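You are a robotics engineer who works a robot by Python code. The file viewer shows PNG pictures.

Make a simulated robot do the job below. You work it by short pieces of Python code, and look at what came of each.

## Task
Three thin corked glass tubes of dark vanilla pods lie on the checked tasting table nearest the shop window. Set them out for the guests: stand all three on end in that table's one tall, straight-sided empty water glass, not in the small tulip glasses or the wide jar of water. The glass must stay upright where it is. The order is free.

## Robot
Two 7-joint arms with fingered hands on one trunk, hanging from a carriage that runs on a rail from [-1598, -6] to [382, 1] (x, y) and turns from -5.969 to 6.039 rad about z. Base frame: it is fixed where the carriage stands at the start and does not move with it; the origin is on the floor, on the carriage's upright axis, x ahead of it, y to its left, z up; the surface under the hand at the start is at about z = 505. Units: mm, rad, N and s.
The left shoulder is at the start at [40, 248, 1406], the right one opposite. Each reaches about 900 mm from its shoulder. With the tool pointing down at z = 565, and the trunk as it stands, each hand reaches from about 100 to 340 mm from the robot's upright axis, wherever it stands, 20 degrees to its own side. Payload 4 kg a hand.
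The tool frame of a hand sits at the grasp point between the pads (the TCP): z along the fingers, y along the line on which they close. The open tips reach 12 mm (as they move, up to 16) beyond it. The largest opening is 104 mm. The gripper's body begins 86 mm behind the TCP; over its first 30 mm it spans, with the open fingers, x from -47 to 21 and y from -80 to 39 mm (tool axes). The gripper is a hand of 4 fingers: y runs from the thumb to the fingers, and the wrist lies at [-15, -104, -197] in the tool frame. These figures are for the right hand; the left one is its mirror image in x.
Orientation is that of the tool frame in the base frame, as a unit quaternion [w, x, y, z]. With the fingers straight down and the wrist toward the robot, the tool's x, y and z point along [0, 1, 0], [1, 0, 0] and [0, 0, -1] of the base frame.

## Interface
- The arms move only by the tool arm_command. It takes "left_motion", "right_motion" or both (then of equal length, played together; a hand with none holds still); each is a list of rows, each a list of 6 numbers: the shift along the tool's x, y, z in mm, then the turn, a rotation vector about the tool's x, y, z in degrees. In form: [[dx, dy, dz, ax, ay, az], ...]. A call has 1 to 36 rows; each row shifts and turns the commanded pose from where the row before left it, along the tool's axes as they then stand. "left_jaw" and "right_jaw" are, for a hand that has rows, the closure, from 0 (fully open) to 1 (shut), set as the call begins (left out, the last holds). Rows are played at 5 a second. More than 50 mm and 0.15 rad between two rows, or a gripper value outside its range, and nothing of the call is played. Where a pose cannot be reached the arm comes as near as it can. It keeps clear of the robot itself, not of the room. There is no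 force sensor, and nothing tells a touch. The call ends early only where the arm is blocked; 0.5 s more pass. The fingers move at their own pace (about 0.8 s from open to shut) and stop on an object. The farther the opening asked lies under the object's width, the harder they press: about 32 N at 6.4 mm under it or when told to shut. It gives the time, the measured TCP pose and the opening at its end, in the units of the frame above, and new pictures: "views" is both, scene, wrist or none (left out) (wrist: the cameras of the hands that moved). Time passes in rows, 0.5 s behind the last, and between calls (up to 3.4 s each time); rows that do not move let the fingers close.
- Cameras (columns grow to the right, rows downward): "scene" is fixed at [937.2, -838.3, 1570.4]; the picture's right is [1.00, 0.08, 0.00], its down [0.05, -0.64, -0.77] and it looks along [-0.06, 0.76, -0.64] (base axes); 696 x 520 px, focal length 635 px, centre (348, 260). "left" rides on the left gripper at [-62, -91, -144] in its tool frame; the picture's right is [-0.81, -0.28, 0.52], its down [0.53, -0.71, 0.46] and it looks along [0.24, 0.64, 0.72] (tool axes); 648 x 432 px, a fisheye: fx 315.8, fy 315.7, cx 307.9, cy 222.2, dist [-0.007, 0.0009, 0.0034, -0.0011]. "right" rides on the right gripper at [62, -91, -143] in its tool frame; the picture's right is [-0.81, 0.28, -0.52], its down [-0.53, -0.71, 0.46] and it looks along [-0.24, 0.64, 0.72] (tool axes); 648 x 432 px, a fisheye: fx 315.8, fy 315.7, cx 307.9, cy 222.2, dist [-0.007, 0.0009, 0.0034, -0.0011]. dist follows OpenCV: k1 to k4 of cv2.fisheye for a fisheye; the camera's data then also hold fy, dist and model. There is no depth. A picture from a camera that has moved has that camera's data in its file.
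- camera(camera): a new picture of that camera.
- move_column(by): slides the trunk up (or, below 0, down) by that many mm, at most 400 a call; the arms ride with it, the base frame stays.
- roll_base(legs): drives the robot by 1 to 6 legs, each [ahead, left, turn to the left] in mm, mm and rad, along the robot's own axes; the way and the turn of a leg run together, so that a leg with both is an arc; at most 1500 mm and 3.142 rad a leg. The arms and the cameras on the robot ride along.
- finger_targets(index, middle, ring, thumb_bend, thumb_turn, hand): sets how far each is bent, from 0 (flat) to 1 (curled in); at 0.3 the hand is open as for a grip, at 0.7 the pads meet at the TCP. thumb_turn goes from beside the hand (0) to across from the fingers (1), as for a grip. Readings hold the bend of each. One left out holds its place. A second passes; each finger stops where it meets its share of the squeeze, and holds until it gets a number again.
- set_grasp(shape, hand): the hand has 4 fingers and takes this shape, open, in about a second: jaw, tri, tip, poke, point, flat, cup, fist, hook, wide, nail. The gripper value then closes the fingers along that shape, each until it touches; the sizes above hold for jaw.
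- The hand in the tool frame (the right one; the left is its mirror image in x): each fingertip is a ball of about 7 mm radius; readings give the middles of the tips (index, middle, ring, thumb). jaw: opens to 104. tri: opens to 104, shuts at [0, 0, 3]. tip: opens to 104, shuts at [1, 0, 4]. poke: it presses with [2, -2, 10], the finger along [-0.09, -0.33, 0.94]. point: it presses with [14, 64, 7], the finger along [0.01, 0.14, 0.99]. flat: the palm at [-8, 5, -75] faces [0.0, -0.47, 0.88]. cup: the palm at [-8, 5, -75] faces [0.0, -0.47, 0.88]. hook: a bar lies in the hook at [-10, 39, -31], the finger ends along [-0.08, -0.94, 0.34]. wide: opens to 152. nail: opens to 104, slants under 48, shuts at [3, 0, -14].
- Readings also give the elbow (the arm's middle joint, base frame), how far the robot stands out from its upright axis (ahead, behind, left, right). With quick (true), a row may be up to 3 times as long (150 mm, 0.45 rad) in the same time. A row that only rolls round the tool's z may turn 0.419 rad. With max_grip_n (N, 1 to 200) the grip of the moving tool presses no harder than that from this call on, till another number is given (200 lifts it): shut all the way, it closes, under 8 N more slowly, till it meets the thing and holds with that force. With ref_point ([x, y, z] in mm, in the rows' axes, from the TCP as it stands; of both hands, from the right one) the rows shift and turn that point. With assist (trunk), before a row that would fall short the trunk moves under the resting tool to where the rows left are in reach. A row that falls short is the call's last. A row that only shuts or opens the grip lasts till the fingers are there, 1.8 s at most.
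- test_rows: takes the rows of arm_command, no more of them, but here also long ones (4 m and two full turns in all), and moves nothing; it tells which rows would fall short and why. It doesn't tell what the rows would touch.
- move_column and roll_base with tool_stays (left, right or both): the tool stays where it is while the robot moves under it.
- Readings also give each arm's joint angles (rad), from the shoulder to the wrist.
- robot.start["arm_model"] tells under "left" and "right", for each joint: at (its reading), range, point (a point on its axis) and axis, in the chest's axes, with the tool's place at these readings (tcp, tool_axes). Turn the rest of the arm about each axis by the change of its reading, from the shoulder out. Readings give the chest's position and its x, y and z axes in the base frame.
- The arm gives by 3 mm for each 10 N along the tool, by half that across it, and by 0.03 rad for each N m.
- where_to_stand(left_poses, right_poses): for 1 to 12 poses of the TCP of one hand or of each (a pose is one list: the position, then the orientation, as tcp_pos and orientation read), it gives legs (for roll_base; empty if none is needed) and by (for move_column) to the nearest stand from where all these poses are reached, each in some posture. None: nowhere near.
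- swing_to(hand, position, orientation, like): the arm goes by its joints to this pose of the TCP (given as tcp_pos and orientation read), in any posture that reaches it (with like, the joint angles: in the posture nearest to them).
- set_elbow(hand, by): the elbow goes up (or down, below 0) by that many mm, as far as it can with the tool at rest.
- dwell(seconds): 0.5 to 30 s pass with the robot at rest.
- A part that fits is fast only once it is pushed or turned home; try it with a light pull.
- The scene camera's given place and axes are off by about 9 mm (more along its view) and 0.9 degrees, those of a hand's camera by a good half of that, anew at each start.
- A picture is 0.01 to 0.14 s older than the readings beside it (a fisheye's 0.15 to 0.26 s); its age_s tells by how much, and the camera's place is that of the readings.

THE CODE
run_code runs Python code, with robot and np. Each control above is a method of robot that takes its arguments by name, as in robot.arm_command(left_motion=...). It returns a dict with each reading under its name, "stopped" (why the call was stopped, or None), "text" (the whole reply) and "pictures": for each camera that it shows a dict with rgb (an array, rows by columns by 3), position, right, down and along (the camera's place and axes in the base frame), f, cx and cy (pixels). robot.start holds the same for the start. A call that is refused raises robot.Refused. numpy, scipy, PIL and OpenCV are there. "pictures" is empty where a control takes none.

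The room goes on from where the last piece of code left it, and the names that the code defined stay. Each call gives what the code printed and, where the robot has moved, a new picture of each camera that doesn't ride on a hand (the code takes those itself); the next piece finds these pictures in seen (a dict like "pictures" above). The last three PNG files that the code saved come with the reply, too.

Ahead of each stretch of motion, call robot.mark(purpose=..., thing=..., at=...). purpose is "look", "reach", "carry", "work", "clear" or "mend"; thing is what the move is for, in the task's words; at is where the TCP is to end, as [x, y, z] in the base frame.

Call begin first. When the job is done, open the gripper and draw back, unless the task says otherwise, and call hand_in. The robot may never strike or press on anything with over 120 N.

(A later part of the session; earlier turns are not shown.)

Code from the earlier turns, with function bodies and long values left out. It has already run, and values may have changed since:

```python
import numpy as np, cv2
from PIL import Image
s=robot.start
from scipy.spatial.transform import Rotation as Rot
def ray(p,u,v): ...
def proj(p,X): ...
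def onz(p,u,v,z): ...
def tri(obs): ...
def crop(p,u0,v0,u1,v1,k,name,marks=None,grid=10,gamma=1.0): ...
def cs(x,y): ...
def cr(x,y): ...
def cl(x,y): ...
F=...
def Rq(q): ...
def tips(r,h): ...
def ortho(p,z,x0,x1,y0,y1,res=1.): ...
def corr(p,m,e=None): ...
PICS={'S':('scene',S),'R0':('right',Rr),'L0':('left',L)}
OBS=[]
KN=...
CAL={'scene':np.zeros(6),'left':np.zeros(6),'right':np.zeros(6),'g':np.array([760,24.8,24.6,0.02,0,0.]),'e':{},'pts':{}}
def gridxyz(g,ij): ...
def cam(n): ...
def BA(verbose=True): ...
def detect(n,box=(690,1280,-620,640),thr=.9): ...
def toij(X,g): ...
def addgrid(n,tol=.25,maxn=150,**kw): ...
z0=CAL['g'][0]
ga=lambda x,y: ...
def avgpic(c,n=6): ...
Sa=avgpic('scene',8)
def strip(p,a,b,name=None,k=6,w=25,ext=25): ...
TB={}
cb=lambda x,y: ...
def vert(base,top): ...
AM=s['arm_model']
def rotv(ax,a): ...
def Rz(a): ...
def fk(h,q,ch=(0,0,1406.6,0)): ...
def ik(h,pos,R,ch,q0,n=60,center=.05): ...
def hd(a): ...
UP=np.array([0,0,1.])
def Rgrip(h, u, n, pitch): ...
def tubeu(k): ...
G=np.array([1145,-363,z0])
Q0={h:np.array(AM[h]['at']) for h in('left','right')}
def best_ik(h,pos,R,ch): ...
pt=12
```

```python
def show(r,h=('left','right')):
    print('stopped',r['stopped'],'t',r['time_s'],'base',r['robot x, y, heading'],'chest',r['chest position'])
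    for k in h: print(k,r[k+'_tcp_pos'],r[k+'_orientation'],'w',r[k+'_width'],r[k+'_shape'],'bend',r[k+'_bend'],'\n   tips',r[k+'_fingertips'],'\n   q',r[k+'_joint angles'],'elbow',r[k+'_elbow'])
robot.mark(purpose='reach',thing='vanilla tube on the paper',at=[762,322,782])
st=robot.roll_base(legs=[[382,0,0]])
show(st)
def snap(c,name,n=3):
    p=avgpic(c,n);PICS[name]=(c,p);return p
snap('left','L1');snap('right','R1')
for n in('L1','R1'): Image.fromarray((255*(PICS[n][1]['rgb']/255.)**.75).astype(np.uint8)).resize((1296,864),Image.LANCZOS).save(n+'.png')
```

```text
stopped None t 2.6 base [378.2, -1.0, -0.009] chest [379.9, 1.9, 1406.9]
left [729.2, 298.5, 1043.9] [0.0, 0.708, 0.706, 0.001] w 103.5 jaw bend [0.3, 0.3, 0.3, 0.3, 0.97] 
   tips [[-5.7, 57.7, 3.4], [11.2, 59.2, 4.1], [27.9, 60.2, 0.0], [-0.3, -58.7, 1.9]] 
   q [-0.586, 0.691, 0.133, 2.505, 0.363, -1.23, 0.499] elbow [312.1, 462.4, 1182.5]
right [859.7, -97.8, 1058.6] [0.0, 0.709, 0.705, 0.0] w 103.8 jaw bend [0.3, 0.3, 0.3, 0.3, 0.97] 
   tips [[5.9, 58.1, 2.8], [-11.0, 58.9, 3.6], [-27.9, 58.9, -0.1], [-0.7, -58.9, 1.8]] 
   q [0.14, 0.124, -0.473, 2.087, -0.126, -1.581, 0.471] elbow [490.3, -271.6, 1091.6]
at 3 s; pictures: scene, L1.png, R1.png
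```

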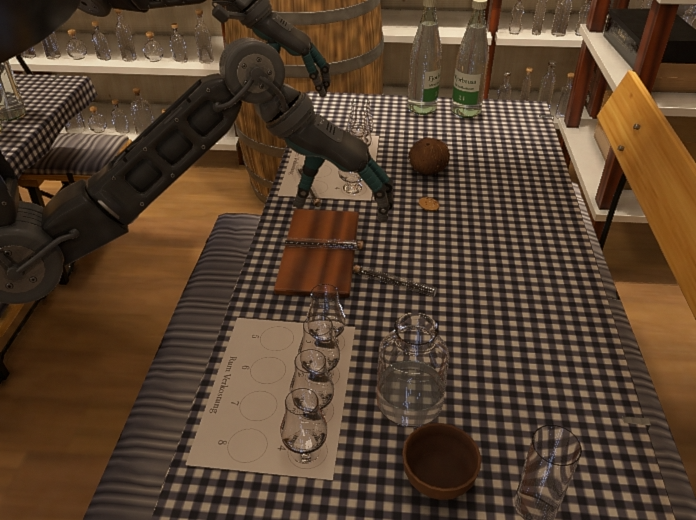

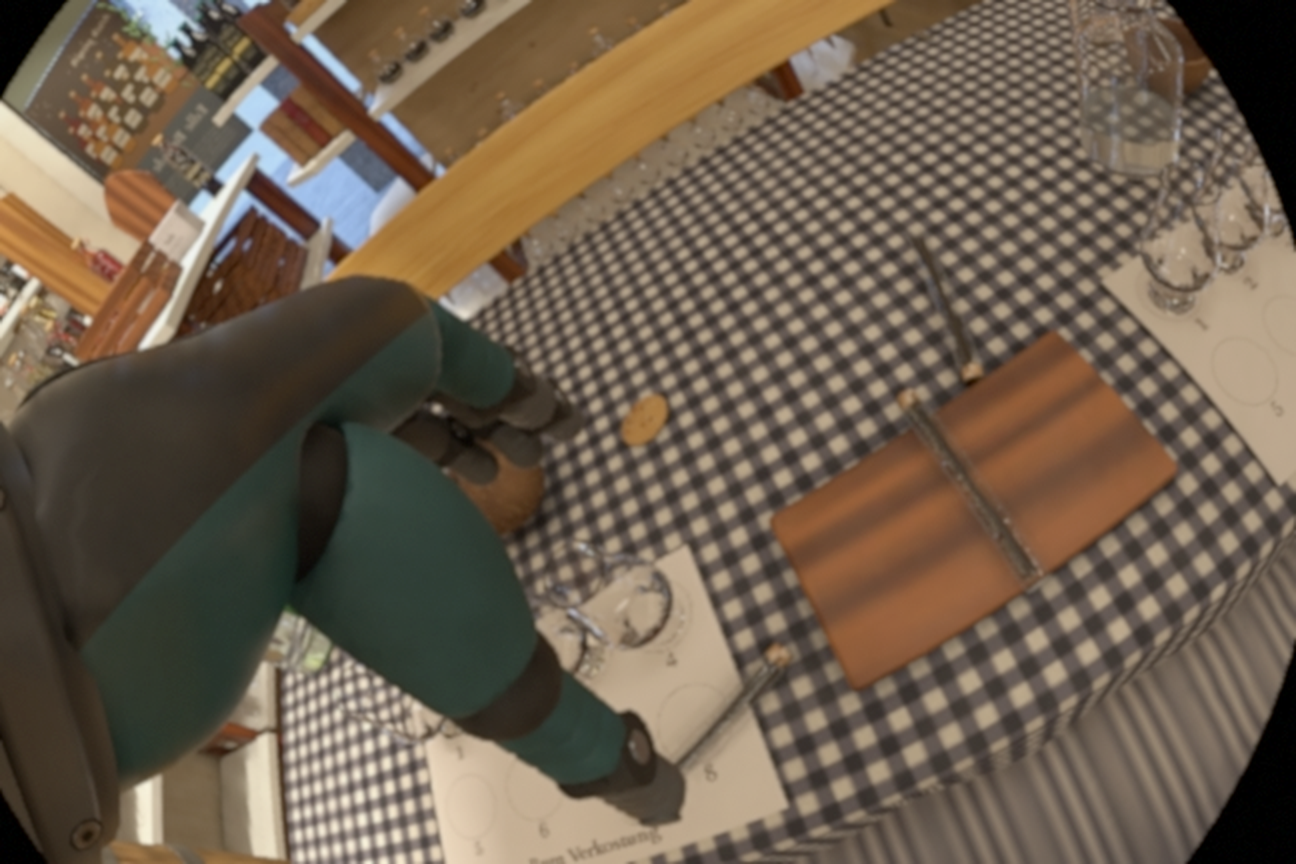

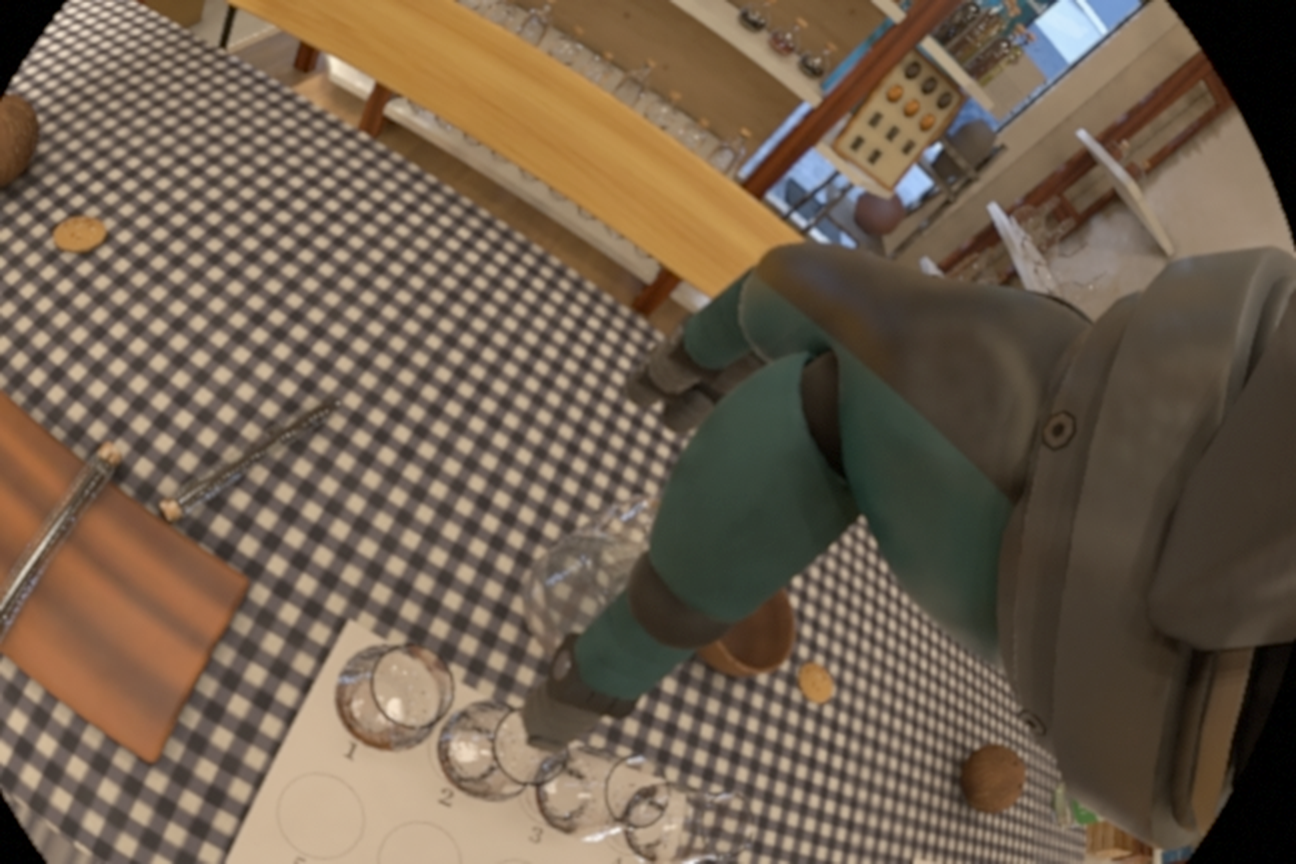

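```python
for n in('L1','R1'): addgrid(n,thr=.88)
r=BA()
for n in PICS: addgrid(n,tol=.15,thr=.88)
r=BA();z0=CAL['g'][0]
print(CAL['e'])
Sc=corr(Sa,CAL['scene'])
for k,z in(('A',z0+9.5),('B',z0+22),('C',z0+9)):
    a=onz(Sc,*F['cork'+k][0],z);b=onz(Sc,*F['end'+k][0],z);TB[k]=(a,b);print(k,a.round(1),b.round(1),np.linalg.norm(a-b).round(1))
def strips(lst,name):
    ims=[strip(p,TB[k][0],TB[k][0]-160*tubeu(k)) for p,k in lst]
    w=min(i.shape[1] for i in ims);Image.fromarray(np.vstack([i[:,:w] for i in ims])).save(name)
strips([(Sc,'A'),(cam('L1'),'A'),(cam('R0'),'A')],'a.png')
strips([(Sc,'B'),(cam('L1'),'B'),(cam('R1'),'B')],'b.png')
strips([(Sc,'C'),(cam('L1'),'C'),(cam('R1'),'C')],'c.png')
```

```text
L1 396 150 offset [1.6 1.5]
R1 492 150 offset [0.4 2.3]
scene [-1.5923  2.0648 10.5706  0.0078 -0.0052  0.0025]
left [ 5.9299 -0.4369 13.7223  0.001   0.0043 -0.0147]
right [ 0.4997  9.3513 -3.0339 -0.0028  0.0071  0.0068]
g [767.0441  24.4751  24.3922  -0.0246   7.0042   8.1549]
{'prior': 0.9, 'e': 0.38, 'obs': 0.42, 'kn': 0.65, 'flat': 0.25, 'gS': 0.53, 'gR0': 0.31, 'gL0': 0.11, 'gL1': 0.26, 'gR1': 0.49}
sd [2.71  1.448 2.648 0.001 0.002 0.002 0.897 0.923 1.309 0.002 0.002 0.002 0.946 0.895 1.132 0.002 0.002 0.002 1.252 0.061 0.053 0.002 1.502 1.002]
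S 455 150 offset [-0. -0.]
R0 363 150 offset [-0.2  0.4]
L0 160 109 offset [-0.  -0.2]
L1 401 150 offset [-0.  -0.1]
R1 496 150 offset [-0.1  0.1]
scene [-1.4288  1.7479  9.7721  0.0075 -0.0052  0.0023]
left [ 5.9931 -0.4354 13.9428  0.0012  0.004  -0.0147]
right [ 0.3827  9.3703 -2.8811 -0.0025  0.0075  0.0071]
g [766.9772  24.4924  24.3956  -0.0249   7.2669   8.2174]
{'prior': 0.91, 'e': 0.38, 'obs': 0.42, 'kn': 0.64, 'flat': 0.25, 'gS': 0.52, 'gR0': 0.31, 'gL0': 0.11, 'gL1': 0.26, 'gR1': 0.49}
sd [2.699 1.462 2.7   0.001 0.002 0.002 0.895 0.908 1.305 0.002 0.002 0.002 0.94  0.897 1.146 0.002 0.002 0.002 1.268 0.063 0.053 0.002 1.52  0.993]
{'R0': array([-0.11581474,  0.05369648, -0.2528885 ,  0.00138222, -0.00086528, -0.00052918]), 'L0': array([ 0.24400946,  0.19750044,  0.35402382,  0.00063955, -0.00040322,  0.0004884 ]), 'L1': array([-0.215763  , -0.25498696, -0.4801979 , -0.00115199,  0.00036134, -0.00031703]), 'R1': array([ 0.03712081, -0.10101328,  0.23336795, -0.00148619,  0.00071769,  0.00012471])}
A [766.5 313.6 776.5] [709.3 445.2 776.5] 143.5
B [872.3 153.2 789. ] [723.5 150.9 789. ] 148.9
C [870.3  94.9 776. ] [1017.8   40.4  776. ] 157.2
at 3 s; pictures: a.png, b.png, c.png
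```

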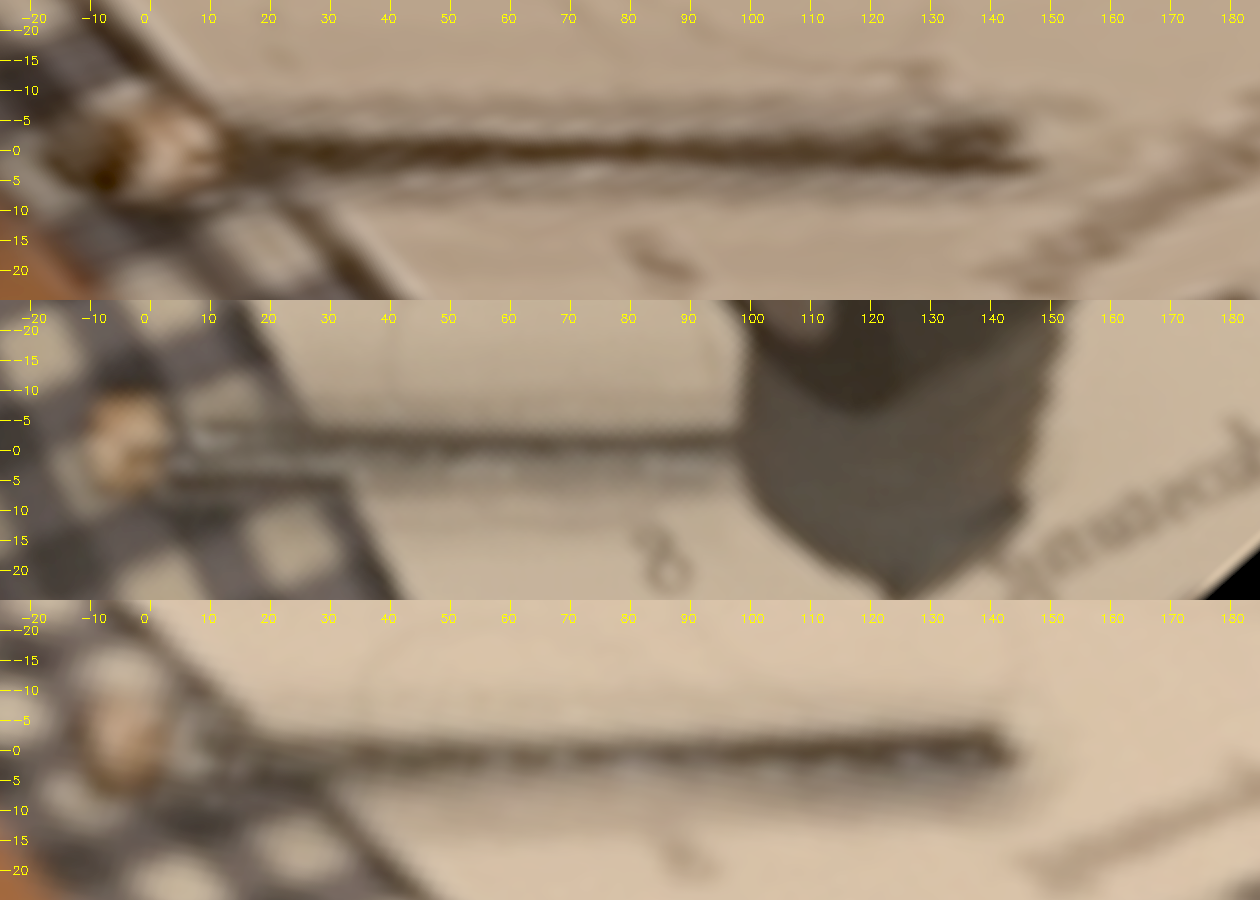

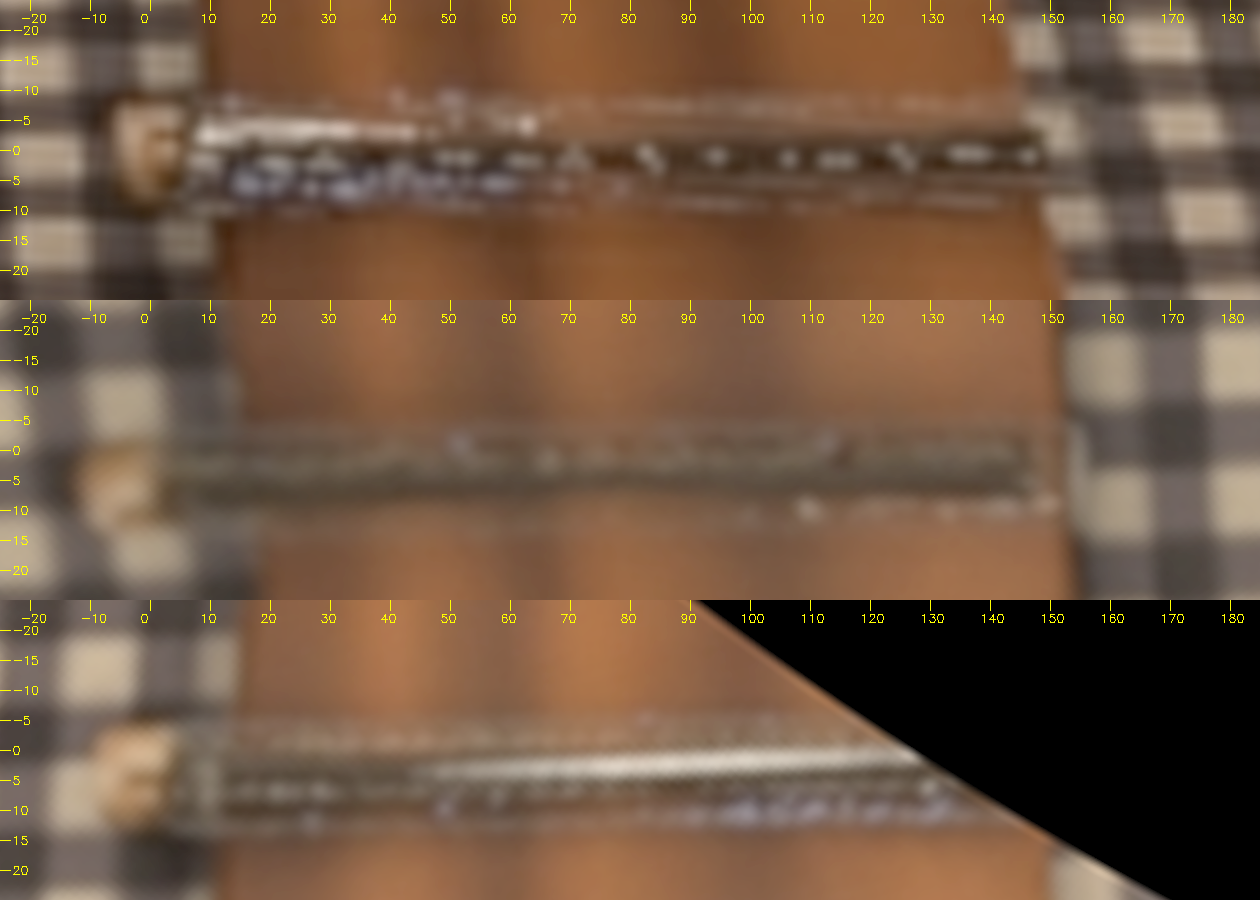

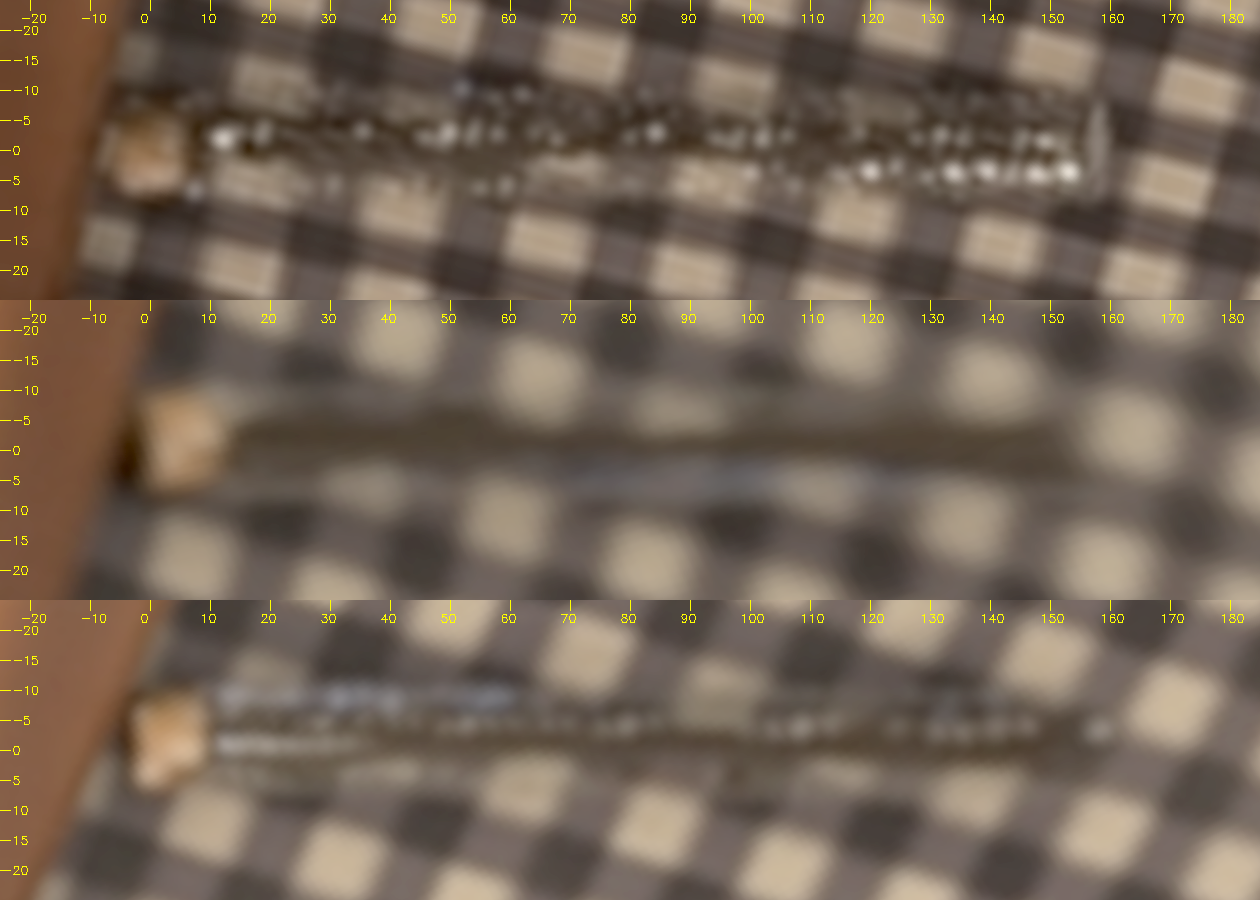

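```python
def s2px(p,a,b,ss,tt):
    d=(b-a)/np.linalg.norm(b-a);v=(a+b)/2-p['position'];n=np.cross(d,v);n/=np.linalg.norm(n)
    return proj(p,a+ss*d+tt*n)[0]
def sp(n,k,ss,tt): return s2px(cam(n),TB[k][0],TB[k][0]-160*tubeu(k),ss,tt)
new=[('S','A',-2.5,0),('L1','A',-4.3,-1.7),('R0','A',-4.2,-1.3),('S','B',0,0),('L1','B',-6,6.5),('R1','B',-2.7,4.5),('S','C',0,0),('L1','C',5.5,-1.5),('R1','C',3.3,-1.5)]
for n,k,a,b in new:
    u,v=sp(n,k,a,b)
    OBS[:]=[o for o in OBS if not(o[0]==n and o[1]=='cork'+k)];OBS.append((n,'cork'+k,u,v,.6))
h2=lambda x,y:(x/2-.5,y/2-.5)
for n,k,x,y in[('L1','cookie',645,420),('R1','cookie',79,235),('L1','p2',687,546),('L1','p1',789,807),('L1','p4',1101,277),('R1','p4',350,620)]:
    OBS.append((n,k,*h2(x,y),1.))
r=BA();z0=CAL['g'][0]
for k,v in CAL['pts'].items(): print(k,v.round(1))
print([(o[0],o[1],tuple((r['obs'][2*i:2*i+2]*o[4]).round(1).tolist())) for i,o in enumerate(OBS) if o[1].startswith('cork')])
print('endB',tri([(cam('S'),*sp('S','B',152,0.5)),(cam('L1'),*sp('L1','B',155,3.5))]))
print('endC',tri([(cam('S'),*sp('S','C',158,-1)),(cam('R1'),*sp('R1','C',159,-3))]))
print('endA',tri([(cam('S'),*sp('S','A',143,0)),(cam('R0'),*sp('R0','A',142,0))]))
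```

```text
scene [-1.5639  1.8975  9.7636  0.0076 -0.005   0.0024]
left [ 6.1539 -0.3633 13.7374  0.0013  0.0037 -0.0147]
right [ 0.4308  9.2367 -2.976  -0.0027  0.0075  0.0072]
g [766.9996  24.4971  24.3985  -0.0251   7.2676   8.1857]
{'prior': 0.9, 'e': 0.4, 'obs': 0.61, 'kn': 0.65, 'flat': 0.3, 'gS': 0.52, 'gR0': 0.31, 'gL0': 0.11, 'gL1': 0.26, 'gR1': 0.49}
sd [2.68  1.458 2.721 0.001 0.002 0.002 0.904 0.922 1.314 0.002 0.002 0.002 0.946 0.901 1.148 0.002 0.002 0.002 1.274 0.063 0.054 0.002 1.534 1.   ]
b1 [722.5 273.9 780. ]
b2 [860.7 275.6 780.4]
b3 [862.2  19.4 779.9]
b4 [723.4  19.7 778.9]
cookie [1010.7  332.2  771.2]
corkA [768.8 309.8 778.1]
corkB [874.  146.9 794.6]
corkC [872.1  91.8 778.9]
p1 [673.7 344.7 767.1]
p2 [884.3 341.7 767.8]
p3 [667.9 -47.6 767.5]
p4 [878.7 -53.1 767.8]
[('L0', 'corkA', (-0.2, 0.5)), ('R0', 'corkB', (0.3, 0.6)), ('L0', 'corkB', (0.9, -0.2)), ('R0', 'corkC', (0.3, -0.2)), ('L0', 'corkC', (-0.0, 0.1)), ('S', 'corkA', (0.4, -0.2)), ('L1', 'corkA', (0.3, 0.2)), ('R0', 'corkA', (0.1, -0.1)), ('S', 'corkB', (0.6, -0.2)), ('L1', 'corkB', (1.2, 0.5)), ('R1', 'corkB', (-0.1, -1.0)), ('S', 'corkC', (0.8, -0.1)), ('L1', 'corkC', (0.9, 0.3)), ('R1', 'corkC', (-0.2, -0.2))]
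endB (array([719.1, 147.9, 790. ]), [1.8, 1.8])
endC (array([1017.7,   37. ,  777. ]), [0.5, 0.5])
endA (array([709.6, 443.5, 777. ]), [0.2, 0.2])
at 3 s; pictures: none, as the robot has not moved
```

```python
from scipy.spatial.transform import Slerp, RotationSpline
from scipy.interpolate import CubicSpline, PchipInterpolator
TB={'A':(np.array([768.8,309.8,777.]),np.array([709.6,443.5,777.])),'B':(np.array([874,146.9,790.]),np.array([719.1,147.9,790.])),'C':(np.array([872.1,91.8,777.]),np.array([1017.7,37,777.]))}
def pose(h,r=None):
    r=r or st;return np.array(r[h+'_tcp_pos'],float),Rq(r[h+'_orientation'])
def chest(r=None):
    r=r or st;ax=r['chest axes'][0];return (*r['chest position'],np.arctan2(ax[1],ax[0]))
def path(way,v=40,w=.12,ramp=2.0):
    # smooth path through the poses in way (first = where it stands); v mm and w rad a row at most
    P=np.array([p for p,_ in way]);Rs=Rot.from_matrix([R for _,R in way])
    seg=np.maximum(np.linalg.norm(np.diff(P,axis=0),axis=1)/v,(Rs[:-1].inv()*Rs[1:]).magnitude()/w);t=np.r_[0,np.cumsum(np.maximum(seg,1e-3))]
    fp=PchipInterpolator(t,P) if len(way)>2 else (lambda x:P[0]+np.outer(x/t[-1],P[1]-P[0]));fr=Slerp(t,Rs)
    tt=np.linspace(0,t[-1],600);PP=fp(tt);RR=fr(tt)
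    c=np.r_[0,np.cumsum(np.maximum(np.linalg.norm(np.diff(PP,axis=0),axis=1)/v,(RR[:-1].inv()*RR[1:]).magnitude()/w)+1e-9)]
    n=max(1,int(np.ceil(c[-1]+ramp)));k=np.arange(n)+.5;sp_=np.minimum(1,np.minimum(k,n-k)/max(ramp,1e-3));u=np.cumsum(sp_)/sp_.sum()
    ts=np.clip(np.interp(u*c[-1],c,tt),0,t[-1])
    return [way[0]]+list(zip(fp(ts),fr(ts).as_matrix()))
def rows(ps):
    return [np.r_[R0.T@(p1-p0),Rot.from_matrix(R0.T@R1).as_rotvec(degrees=True)].round(3).tolist() for (p0,R0),(p1,R1) in zip(ps[:-1],ps[1:])]
def test(h,ps):
    r=robot.test_rows(**{h+'_motion':rows(ps)});print(len(ps)-1,'rows:',r['text'][:700])
def go(h,ps,jaw=None,**kw):
    global st
    a={h+'_motion':rows(ps)}
    if jaw is not None:a[h+'_jaw']=jaw
    st=robot.arm_command(**a,**kw);show(st,(h,))
    p,R=pose(h);print('   miss',(p-ps[-1][0]).round(1),np.degrees(Rot.from_matrix(R@ps[-1][1].T).as_rotvec()).round(2))
def big(n,name=None,marks=None):
    im=cv2.resize((255*(PICS[n][1]['rgb']/255.)**.7).astype(np.uint8),None,fx=2,fy=2,interpolation=cv2.INTER_CUBIC)
    if marks is not None:
        for m in proj(cam(n),marks): cv2.circle(im,(int(m[0]*2+1),int(m[1]*2+1)),2,(0,255,0),-1)
    Image.fromarray(im).save(name or n+'.png')
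RA=Rgrip('left',tubeu('A'),-UP,12);pA=TB['A'][0]-8*tubeu('A');pA[2]=z0+14
ps=path([pose('left'),(pA+[0,0,55],RA)])
test('left',ps)
robot.mark(purpose='reach',thing='vanilla tube on the paper',at=pA.round().tolist())
st=robot.set_grasp(shape='tri',hand='left');show(st,('left',))
go('left',ps,jaw=.66)
snap('left','L2');big('L2',marks=np.r_[tips(st,'left'),[TB['A'][0],TB['A'][1]]])
```

```text
8 rows: every row is in reach
left fingertips at the last pose, as now bent (base frame): [[821.0, 335.0, 832.0], [815.0, 351.0, 834.0], [810.0, 366.0, 842.0], [712.0, 293.0, 834.0]]
stopped None t 3.5 base [378.7, -1.0, -0.009] chest [380.3, 1.8, 1406.9]
left [729.7, 298.3, 1043.9] [0.0, 0.708, 0.706, 0.001] w 102.1 tri bend [0.31, 0.3, 0.93, 0.3, 0.97] 
   tips [[-9.4, 57.9, 3.3], [9.5, 59.2, 4.3], [24.8, -6.2, -51.8], [-0.3, -58.7, 1.9]] 
   q [-0.586, 0.691, 0.133, 2.505, 0.363, -1.23, 0.499] elbow [312.1, 462.4, 1182.5]
stopped None t 5.7 base [378.7, -1.0, -0.009] chest [380.3, 1.8, 1406.6]
left [767.4, 317.6, 835.4] [-0.088, 0.544, 0.833, 0.057] w 33.7 tri bend [0.56, 0.57, 0.95, 0.57, 1.0] 
   tips [[-8.1, 25.3, 3.8], [7.1, 25.0, 3.0], [25.6, -7.1, -54.6], [1.0, -25.7, 2.9]] 
   q [-0.33, 0.323, -0.223, 1.85, -0.393, -1.119, 0.824] elbow [350.8, 344.9, 1101.7]
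   miss [ 1.8  0.5 -0.6] [ 0.01  0.05 -0.17]
at 6 s; pictures: scene, L2.png
```

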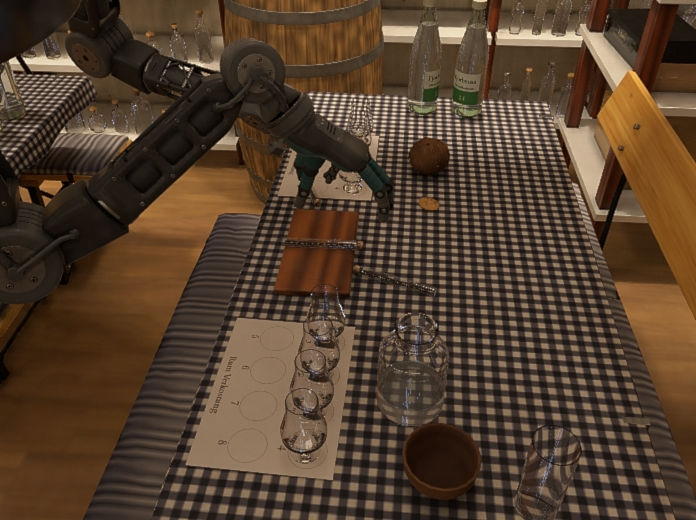

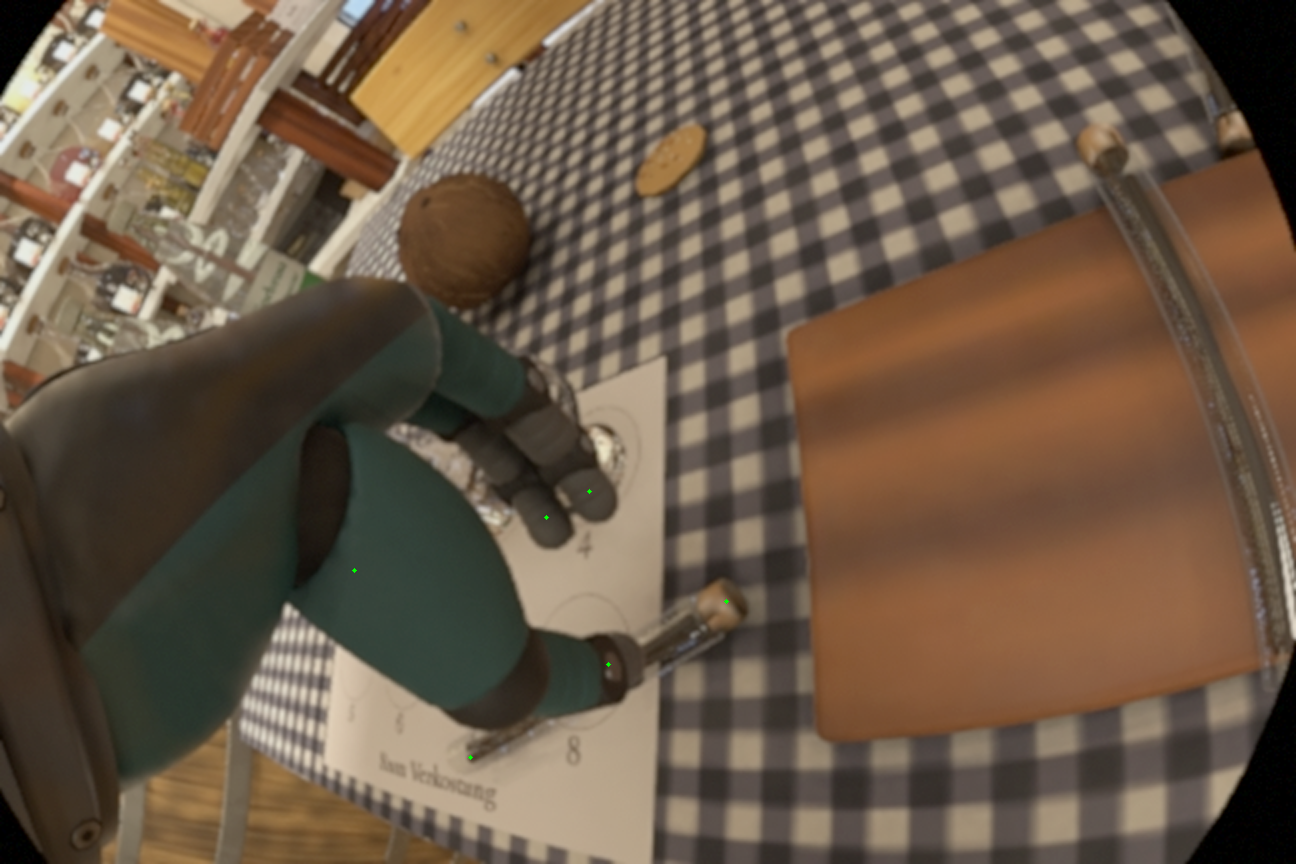

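```python
addgrid('L2',thr=.88)
tp=tips(st,'left')
KN+= [('L2',tp[0],*h2(591,496),1.5),('L2',tp[1],*h2(549,523),1.5)]
for n,k,x,y in[('L2','cookie',671,160),('L2','p2',665,355)]: OBS.append((n,k,*h2(x,y),1.))
OBS+=[('L2','corkA',*h2(723,604),.7),('L2','corkB',*h2(1103,150),1.)]
r=BA();addgrid('L2',thr=.88,tol=.15);r=BA();z0=CAL['g'][0]
for k,v in CAL['pts'].items(): print(k,v.round(1))
print([(o[0],o[1],tuple((r['obs'][2*i:2*i+2]*o[4]).round(1).tolist())) for i,o in enumerate(OBS) if o[1].startswith('cork')])
strips([(cam('L2'),'A'),(cam('L1'),'A'),(cam('L2'),'B'),(cam('L1'),'B')],'a.png')
crop(cam('L2'),220,220,400,400,6,'b.png',gamma=.7)
```

```text
L2 140 137 offset [-2.4  1.4]
scene [-1.0771  1.7621  9.4921  0.0079 -0.0053  0.0017]
left [ 5.8016 -1.0886 12.4404  0.0006  0.0037 -0.0148]
right [ 0.5573  8.9399 -3.4601 -0.0023  0.0073  0.0067]
g [767.3372  24.5051  24.4147  -0.0244   7.4418   8.6059]
{'prior': 0.87, 'e': 0.49, 'obs': 0.69, 'kn': 0.65, 'flat': 0.28, 'gS': 0.52, 'gR0': 0.31, 'gL0': 0.11, 'gL1': 0.26, 'gR1': 0.49, 'gL2': 0.25}
sd [2.582 1.311 2.124 0.001 0.002 0.001 0.707 0.714 1.06  0.002 0.002 0.002 0.941 0.865 0.997 0.002 0.002 0.002 0.948 0.049 0.042 0.002 1.108 0.776]
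L2 140 137 offset [-0.  0.]
scene [-1.0756  1.7602  9.4893  0.0079 -0.0053  0.0017]
left [ 5.8022 -1.0877 12.4422  0.0006  0.0037 -0.0148]
right [ 0.5574  8.9396 -3.4595 -0.0023  0.0073  0.0067]
g [767.3376  24.5052  24.4147  -0.0244   7.4435   8.6058]
{'prior': 0.87, 'e': 0.49, 'obs': 0.69, 'kn': 0.65, 'flat': 0.28, 'gS': 0.52, 'gR0': 0.31, 'gL0': 0.11, 'gL1': 0.26, 'gR1': 0.49, 'gL2': 0.25}
sd [2.582 1.311 2.124 0.001 0.002 0.001 0.706 0.714 1.06  0.002 0.002 0.002 0.941 0.865 0.997 0.002 0.002 0.002 0.948 0.049 0.042 0.002 1.108 0.776]
b1 [722.4 274.3 780.3]
b2 [860.7 276.1 780.7]
b3 [862.3  19.8 780.2]
b4 [723.5  19.9 779.2]
cookie [1010.7  332.8  771.7]
corkA [768.6 310.  778.2]
corkB [873.7 148.  793.3]
corkC [872.1  92.2 779.3]
p1 [673.5 345.1 767.4]
p2 [884.1 342.2 768.1]
p3 [668.  -47.4 767.9]
p4 [878.8 -52.8 768.2]
[('L0', 'corkA', (-0.1, 0.5)), ('R0', 'corkB', (-0.2, 1.1)), ('L0', 'corkB', (1.0, 0.6)), ('R0', 'corkC', (0.4, -0.2)), ('L0', 'corkC', (-0.0, 0.1)), ('S', 'corkA', (0.4, -0.1)), ('L1', 'corkA', (0.5, 0.1)), ('R0', 'corkA', (0.2, 0.0)), ('S', 'corkB', (0.5, 0.2)), ('L1', 'corkB', (1.1, 1.6)), ('R1', 'corkB', (-0.4, -0.5)), ('S', 'corkC', (0.8, -0.1)), ('L1', 'corkC', (0.8, 0.3)), ('R1', 'corkC', (-0.1, -0.2)), ('L2', 'corkA', (-0.2, -0.0)), ('L2', 'corkB', (-0.1, -2.8))]
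at 6 s; pictures: a.png, b.png
```

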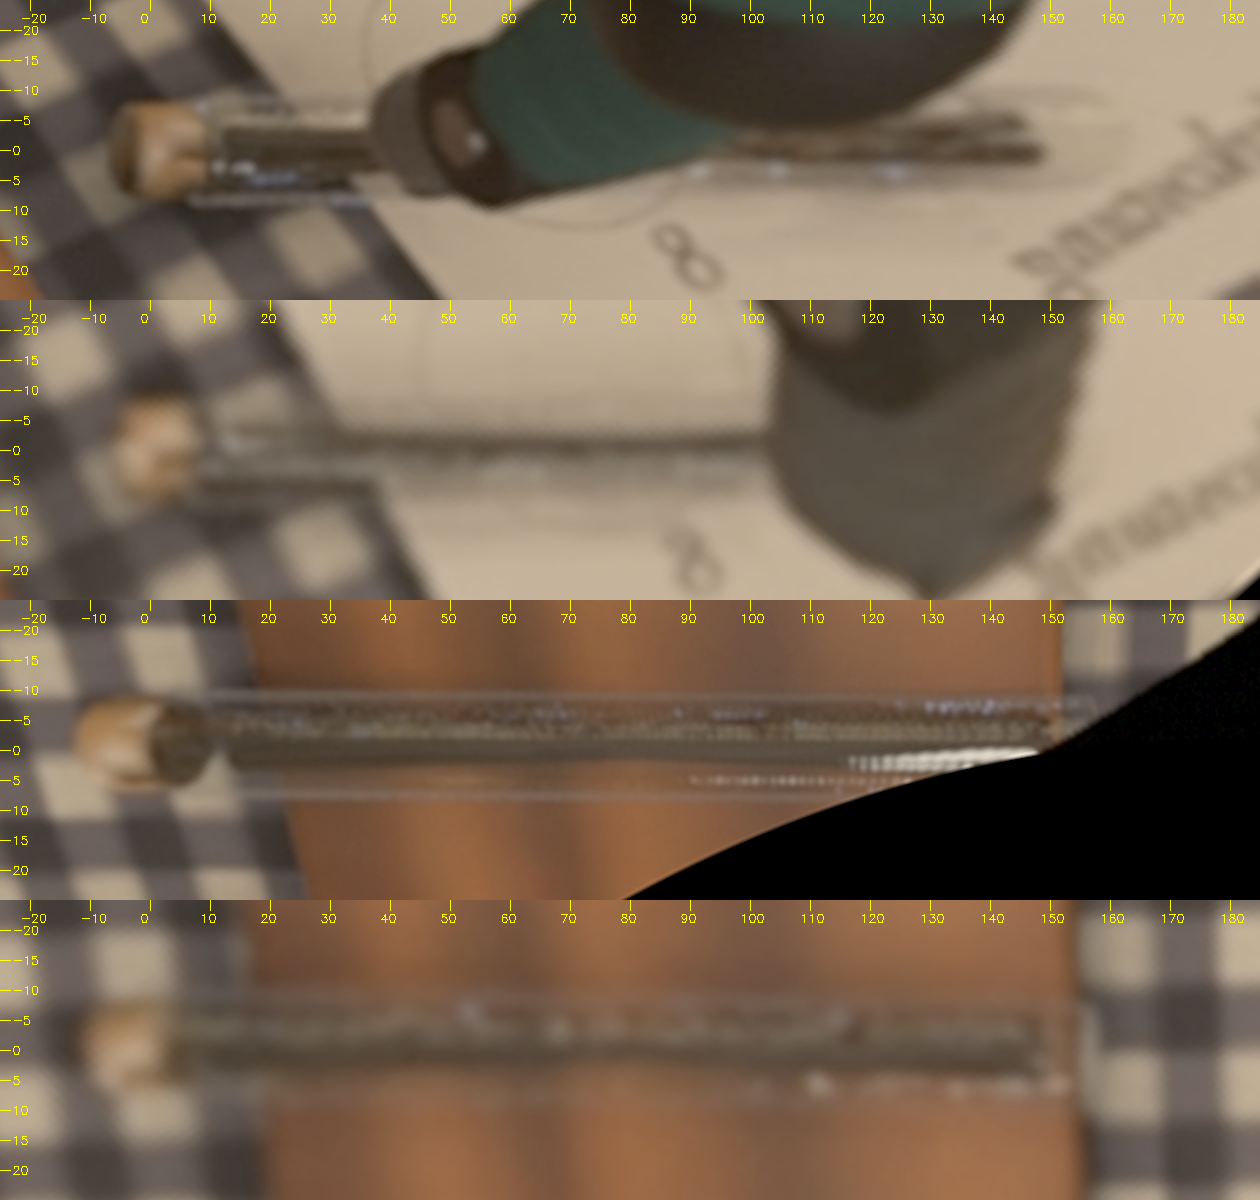

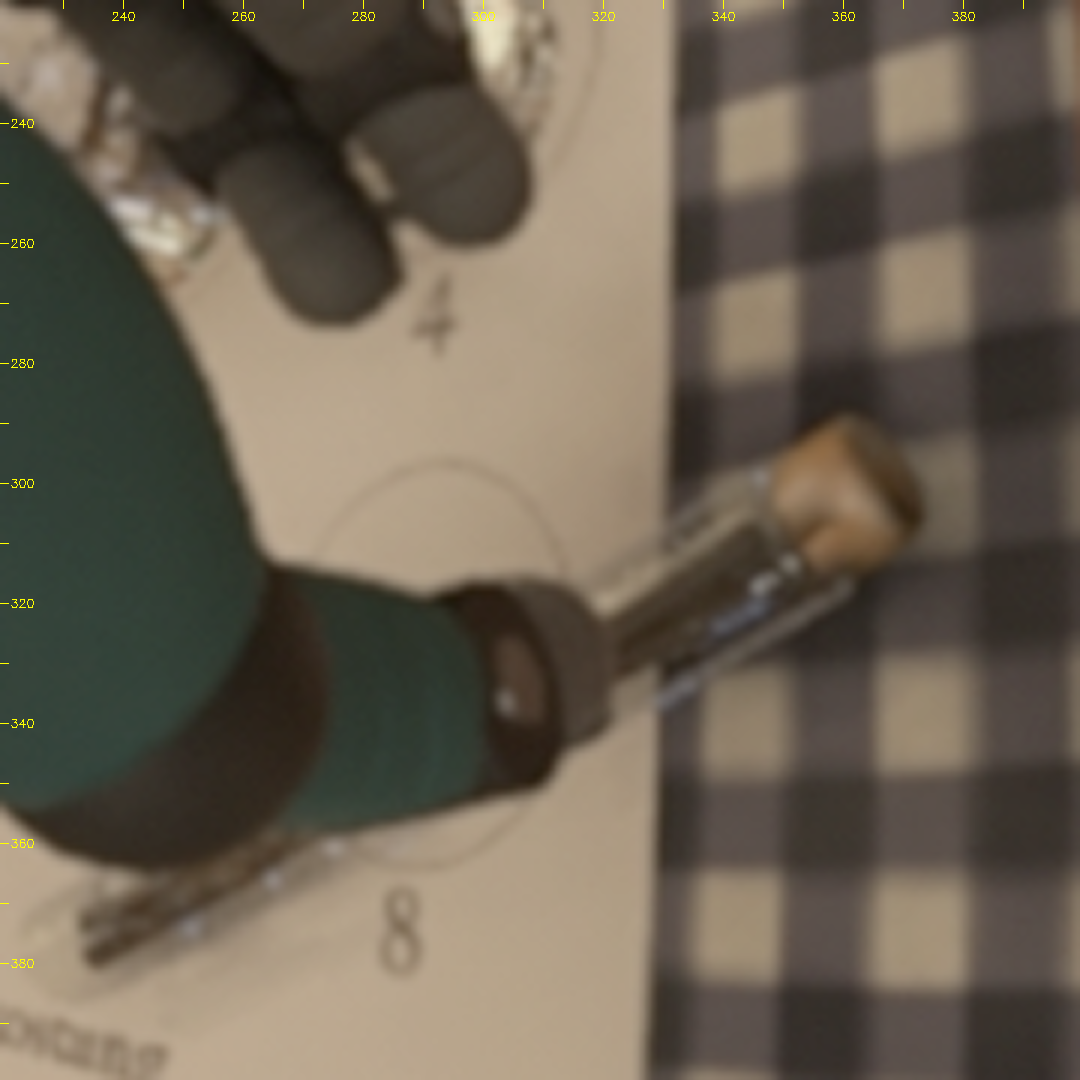

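```python
RA=Rgrip('left',tubeu('A'),-UP,10);pA=TB['A'][0]-14*tubeu('A');pA[2]=779.8
go('left',path([pose('left'),(pA+[0,0,22],RA),(pA,RA)],v=16))
print(tips(st,'left').round(1))
snap('left','L3');crop(cam('L3'),200,180,420,400,5,'b.png',gamma=.7,marks=proj(cam('L3'),np.r_[tips(st,'left'),[TB['A'][0],TB['A'][1]]]))
```

```text
stopped None t 7.3 base [378.7, -1.0, -0.009] chest [380.4, 2.0, 1407.1]
left [763.1, 321.0, 781.3] [-0.07, 0.542, 0.836, 0.048] w 34.1 tri bend [0.58, 0.57, 0.95, 0.57, 1.0] 
   tips [[-8.1, 22.8, 3.9], [8.1, 24.6, 3.7], [25.1, -7.1, -55.3], [1.5, -26.1, 3.2]] 
   q [-0.312, 0.305, -0.23, 1.677, -0.424, -0.955, 0.916] elbow [353.6, 339.4, 1101.6]
   miss [-0.  -1.6  1.5] [-0.14 -0.34  0.18]
[[786.9 323.6 776.2]
 [782.1 338.9 779.1]
 [750.1 332.  840. ]
 [738.5 312.2 778.3]]
at 7 s; pictures: scene, b.png
```

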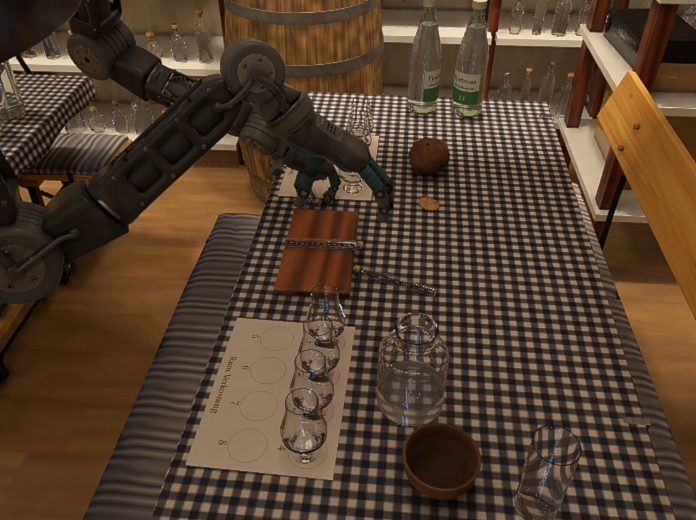

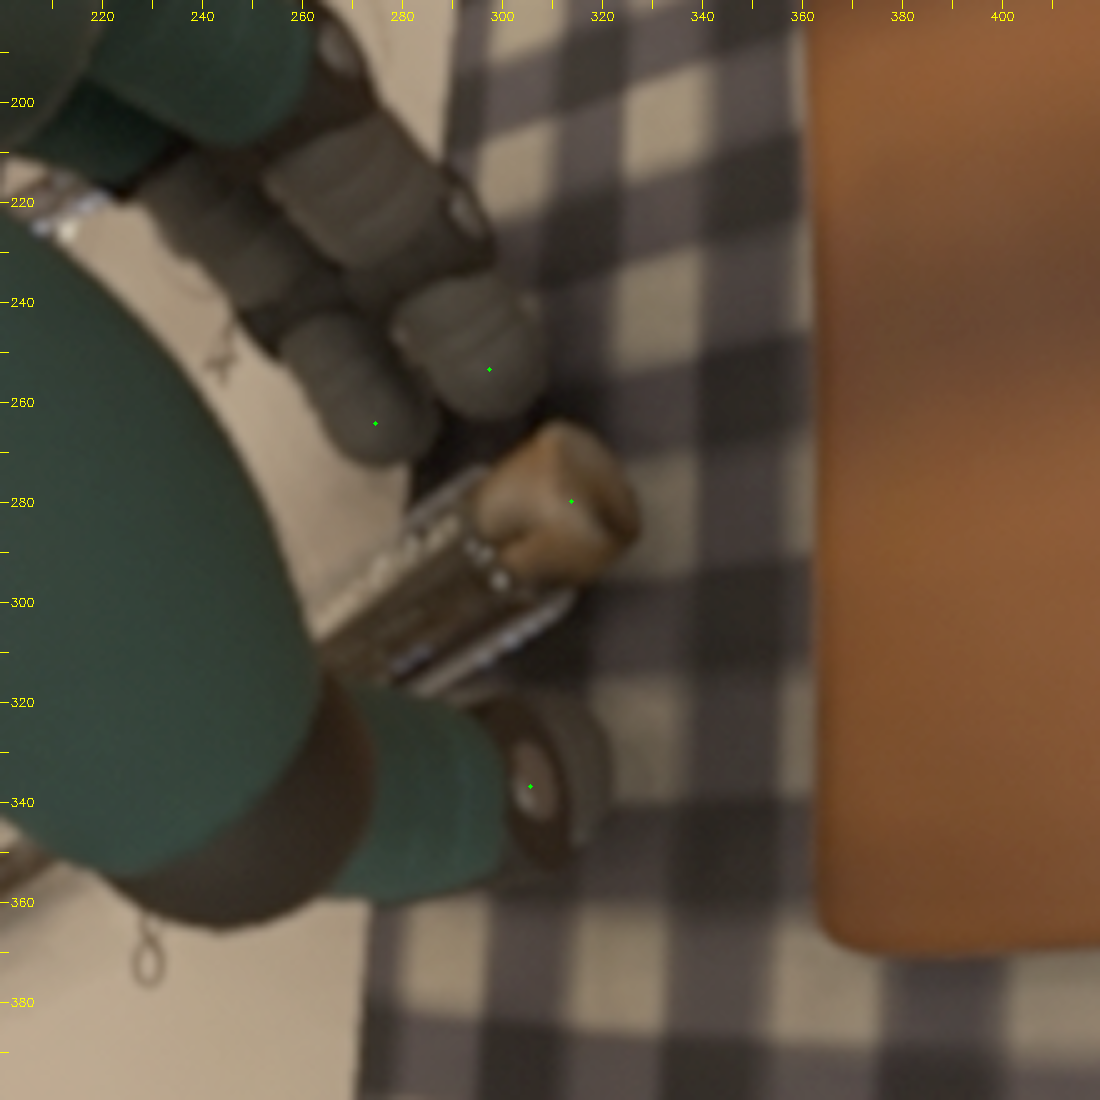

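```python
p,R=pose('left')
go('left',[(p,R)]+[(p+[-.3,1,-1.0],R)]*4,jaw=1.0,max_grip_n=14)
print(tips(st,'left').round(1))
snap('left','L4');crop(cam('L4'),200,180,420,400,5,'b.png',gamma=.7,marks=proj(cam('L4'),np.r_[tips(st,'left'),[TB['A'][0],TB['A'][1]]]))
```

```text
stopped None t 8.6 base [378.7, -1.0, -0.009] chest [380.4, 3.0, 1406.8]
left [766.6, 321.9, 783.2] [-0.066, 0.541, 0.837, 0.051] w 10.2 tri bend [0.63, 0.65, 0.96, 0.66, 1.0] 
   tips [[-8.2, 14.4, 5.1], [9.0, 14.0, 4.7], [25.8, -7.0, -56.0], [-0.3, -14.6, 2.7]] 
   q [-0.312, 0.307, -0.227, 1.677, -0.426, -0.948, 0.92] elbow [353.6, 339.4, 1101.6]
   miss [ 3.8 -0.1  2.9] [ 0.04 -0.58  0.11]
[[782.8 321.2 777. ]
 [775.5 336.5 780.3]
 [752.8 333.4 842.6]
 [753.3 316.1 780.3]]
at 9 s; pictures: scene, b.png
```

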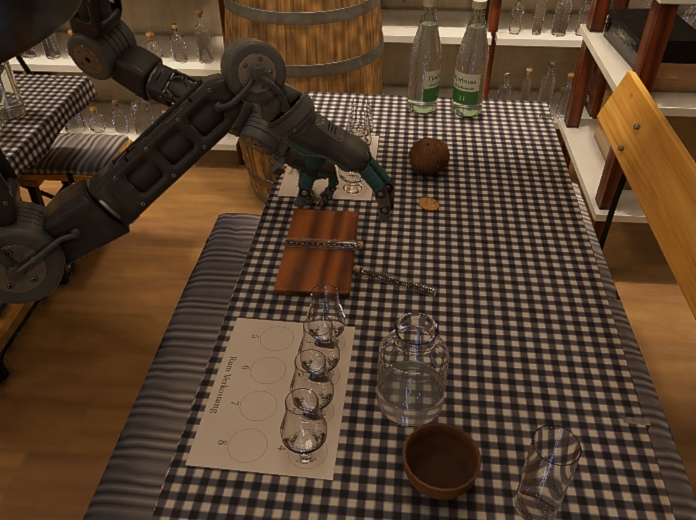

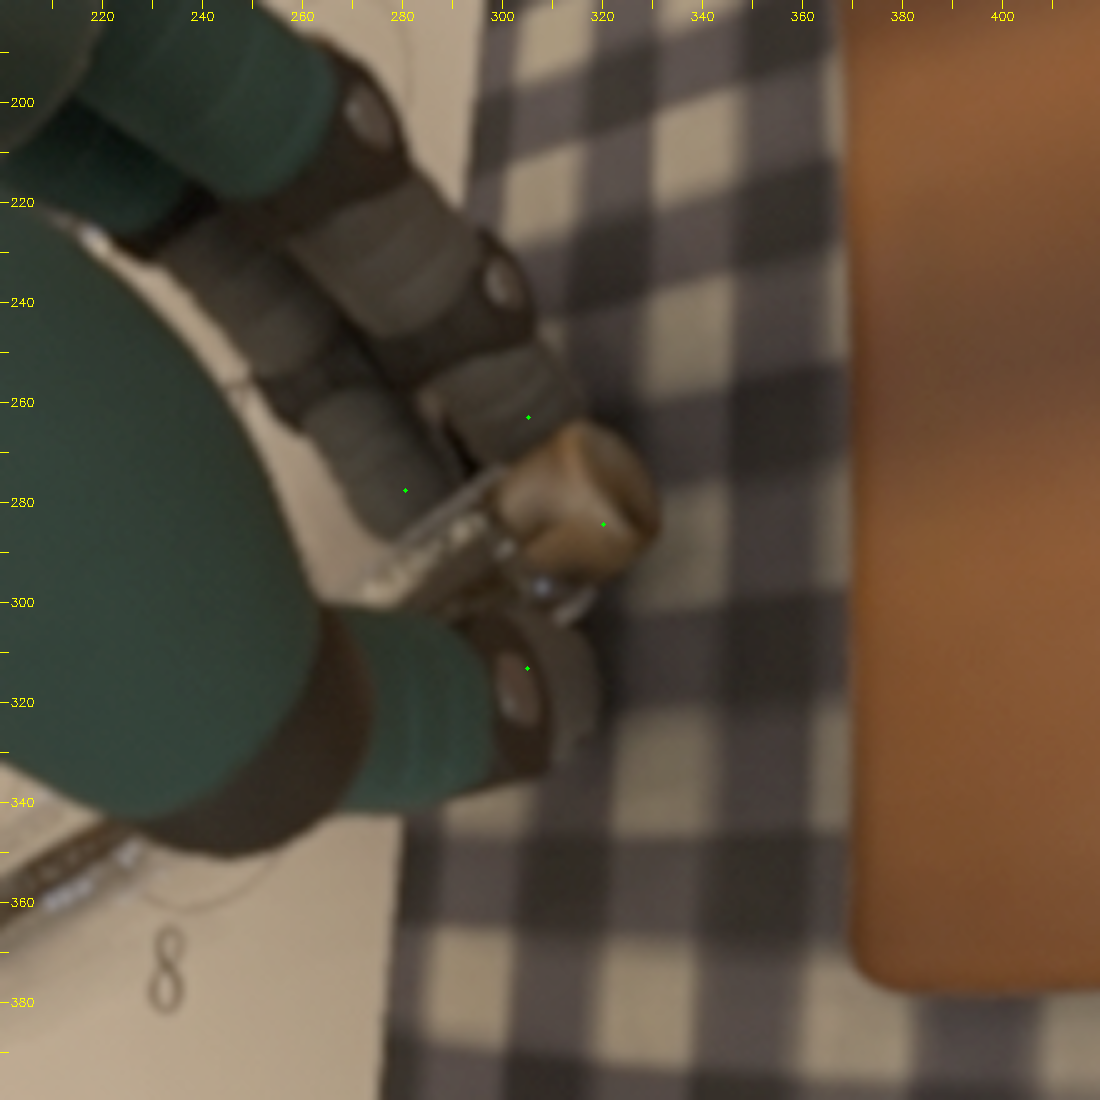

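```python
robot.mark(purpose='carry',thing='vanilla tube from the paper to the tall water glass',at=[1145,-363,930])
p,R=pose('left')
go('left',path([(p,R),(p+[0,0,32],R)],v=9,ramp=1.5))
snap('left','L5');crop(cam('L5'),140,180,400,420,4,'b.png',gamma=.7,marks=proj(cam('L5'),tips(st,'left')))
```

```text
stopped None t 10.1 base [378.7, -1.0, -0.009] chest [379.5, 1.3, 1406.2]
left [761.4, 323.4, 812.1] [-0.072, 0.542, 0.836, 0.047] w 10.6 tri bend [0.64, 0.65, 1.0, 0.66, 1.0] 
   tips [[-9.1, 13.2, 3.9], [9.0, 14.0, 4.7], [24.6, -5.2, -66.2], [-0.3, -14.6, 2.7]] 
   q [-0.342, 0.326, -0.209, 1.787, -0.379, -1.026, 0.867] elbow [344.4, 347.2, 1107.4]
   miss [-5.2  1.5 -3.1] [-0.01  0.84 -0.09]
at 10 s; pictures: scene, b.png
```

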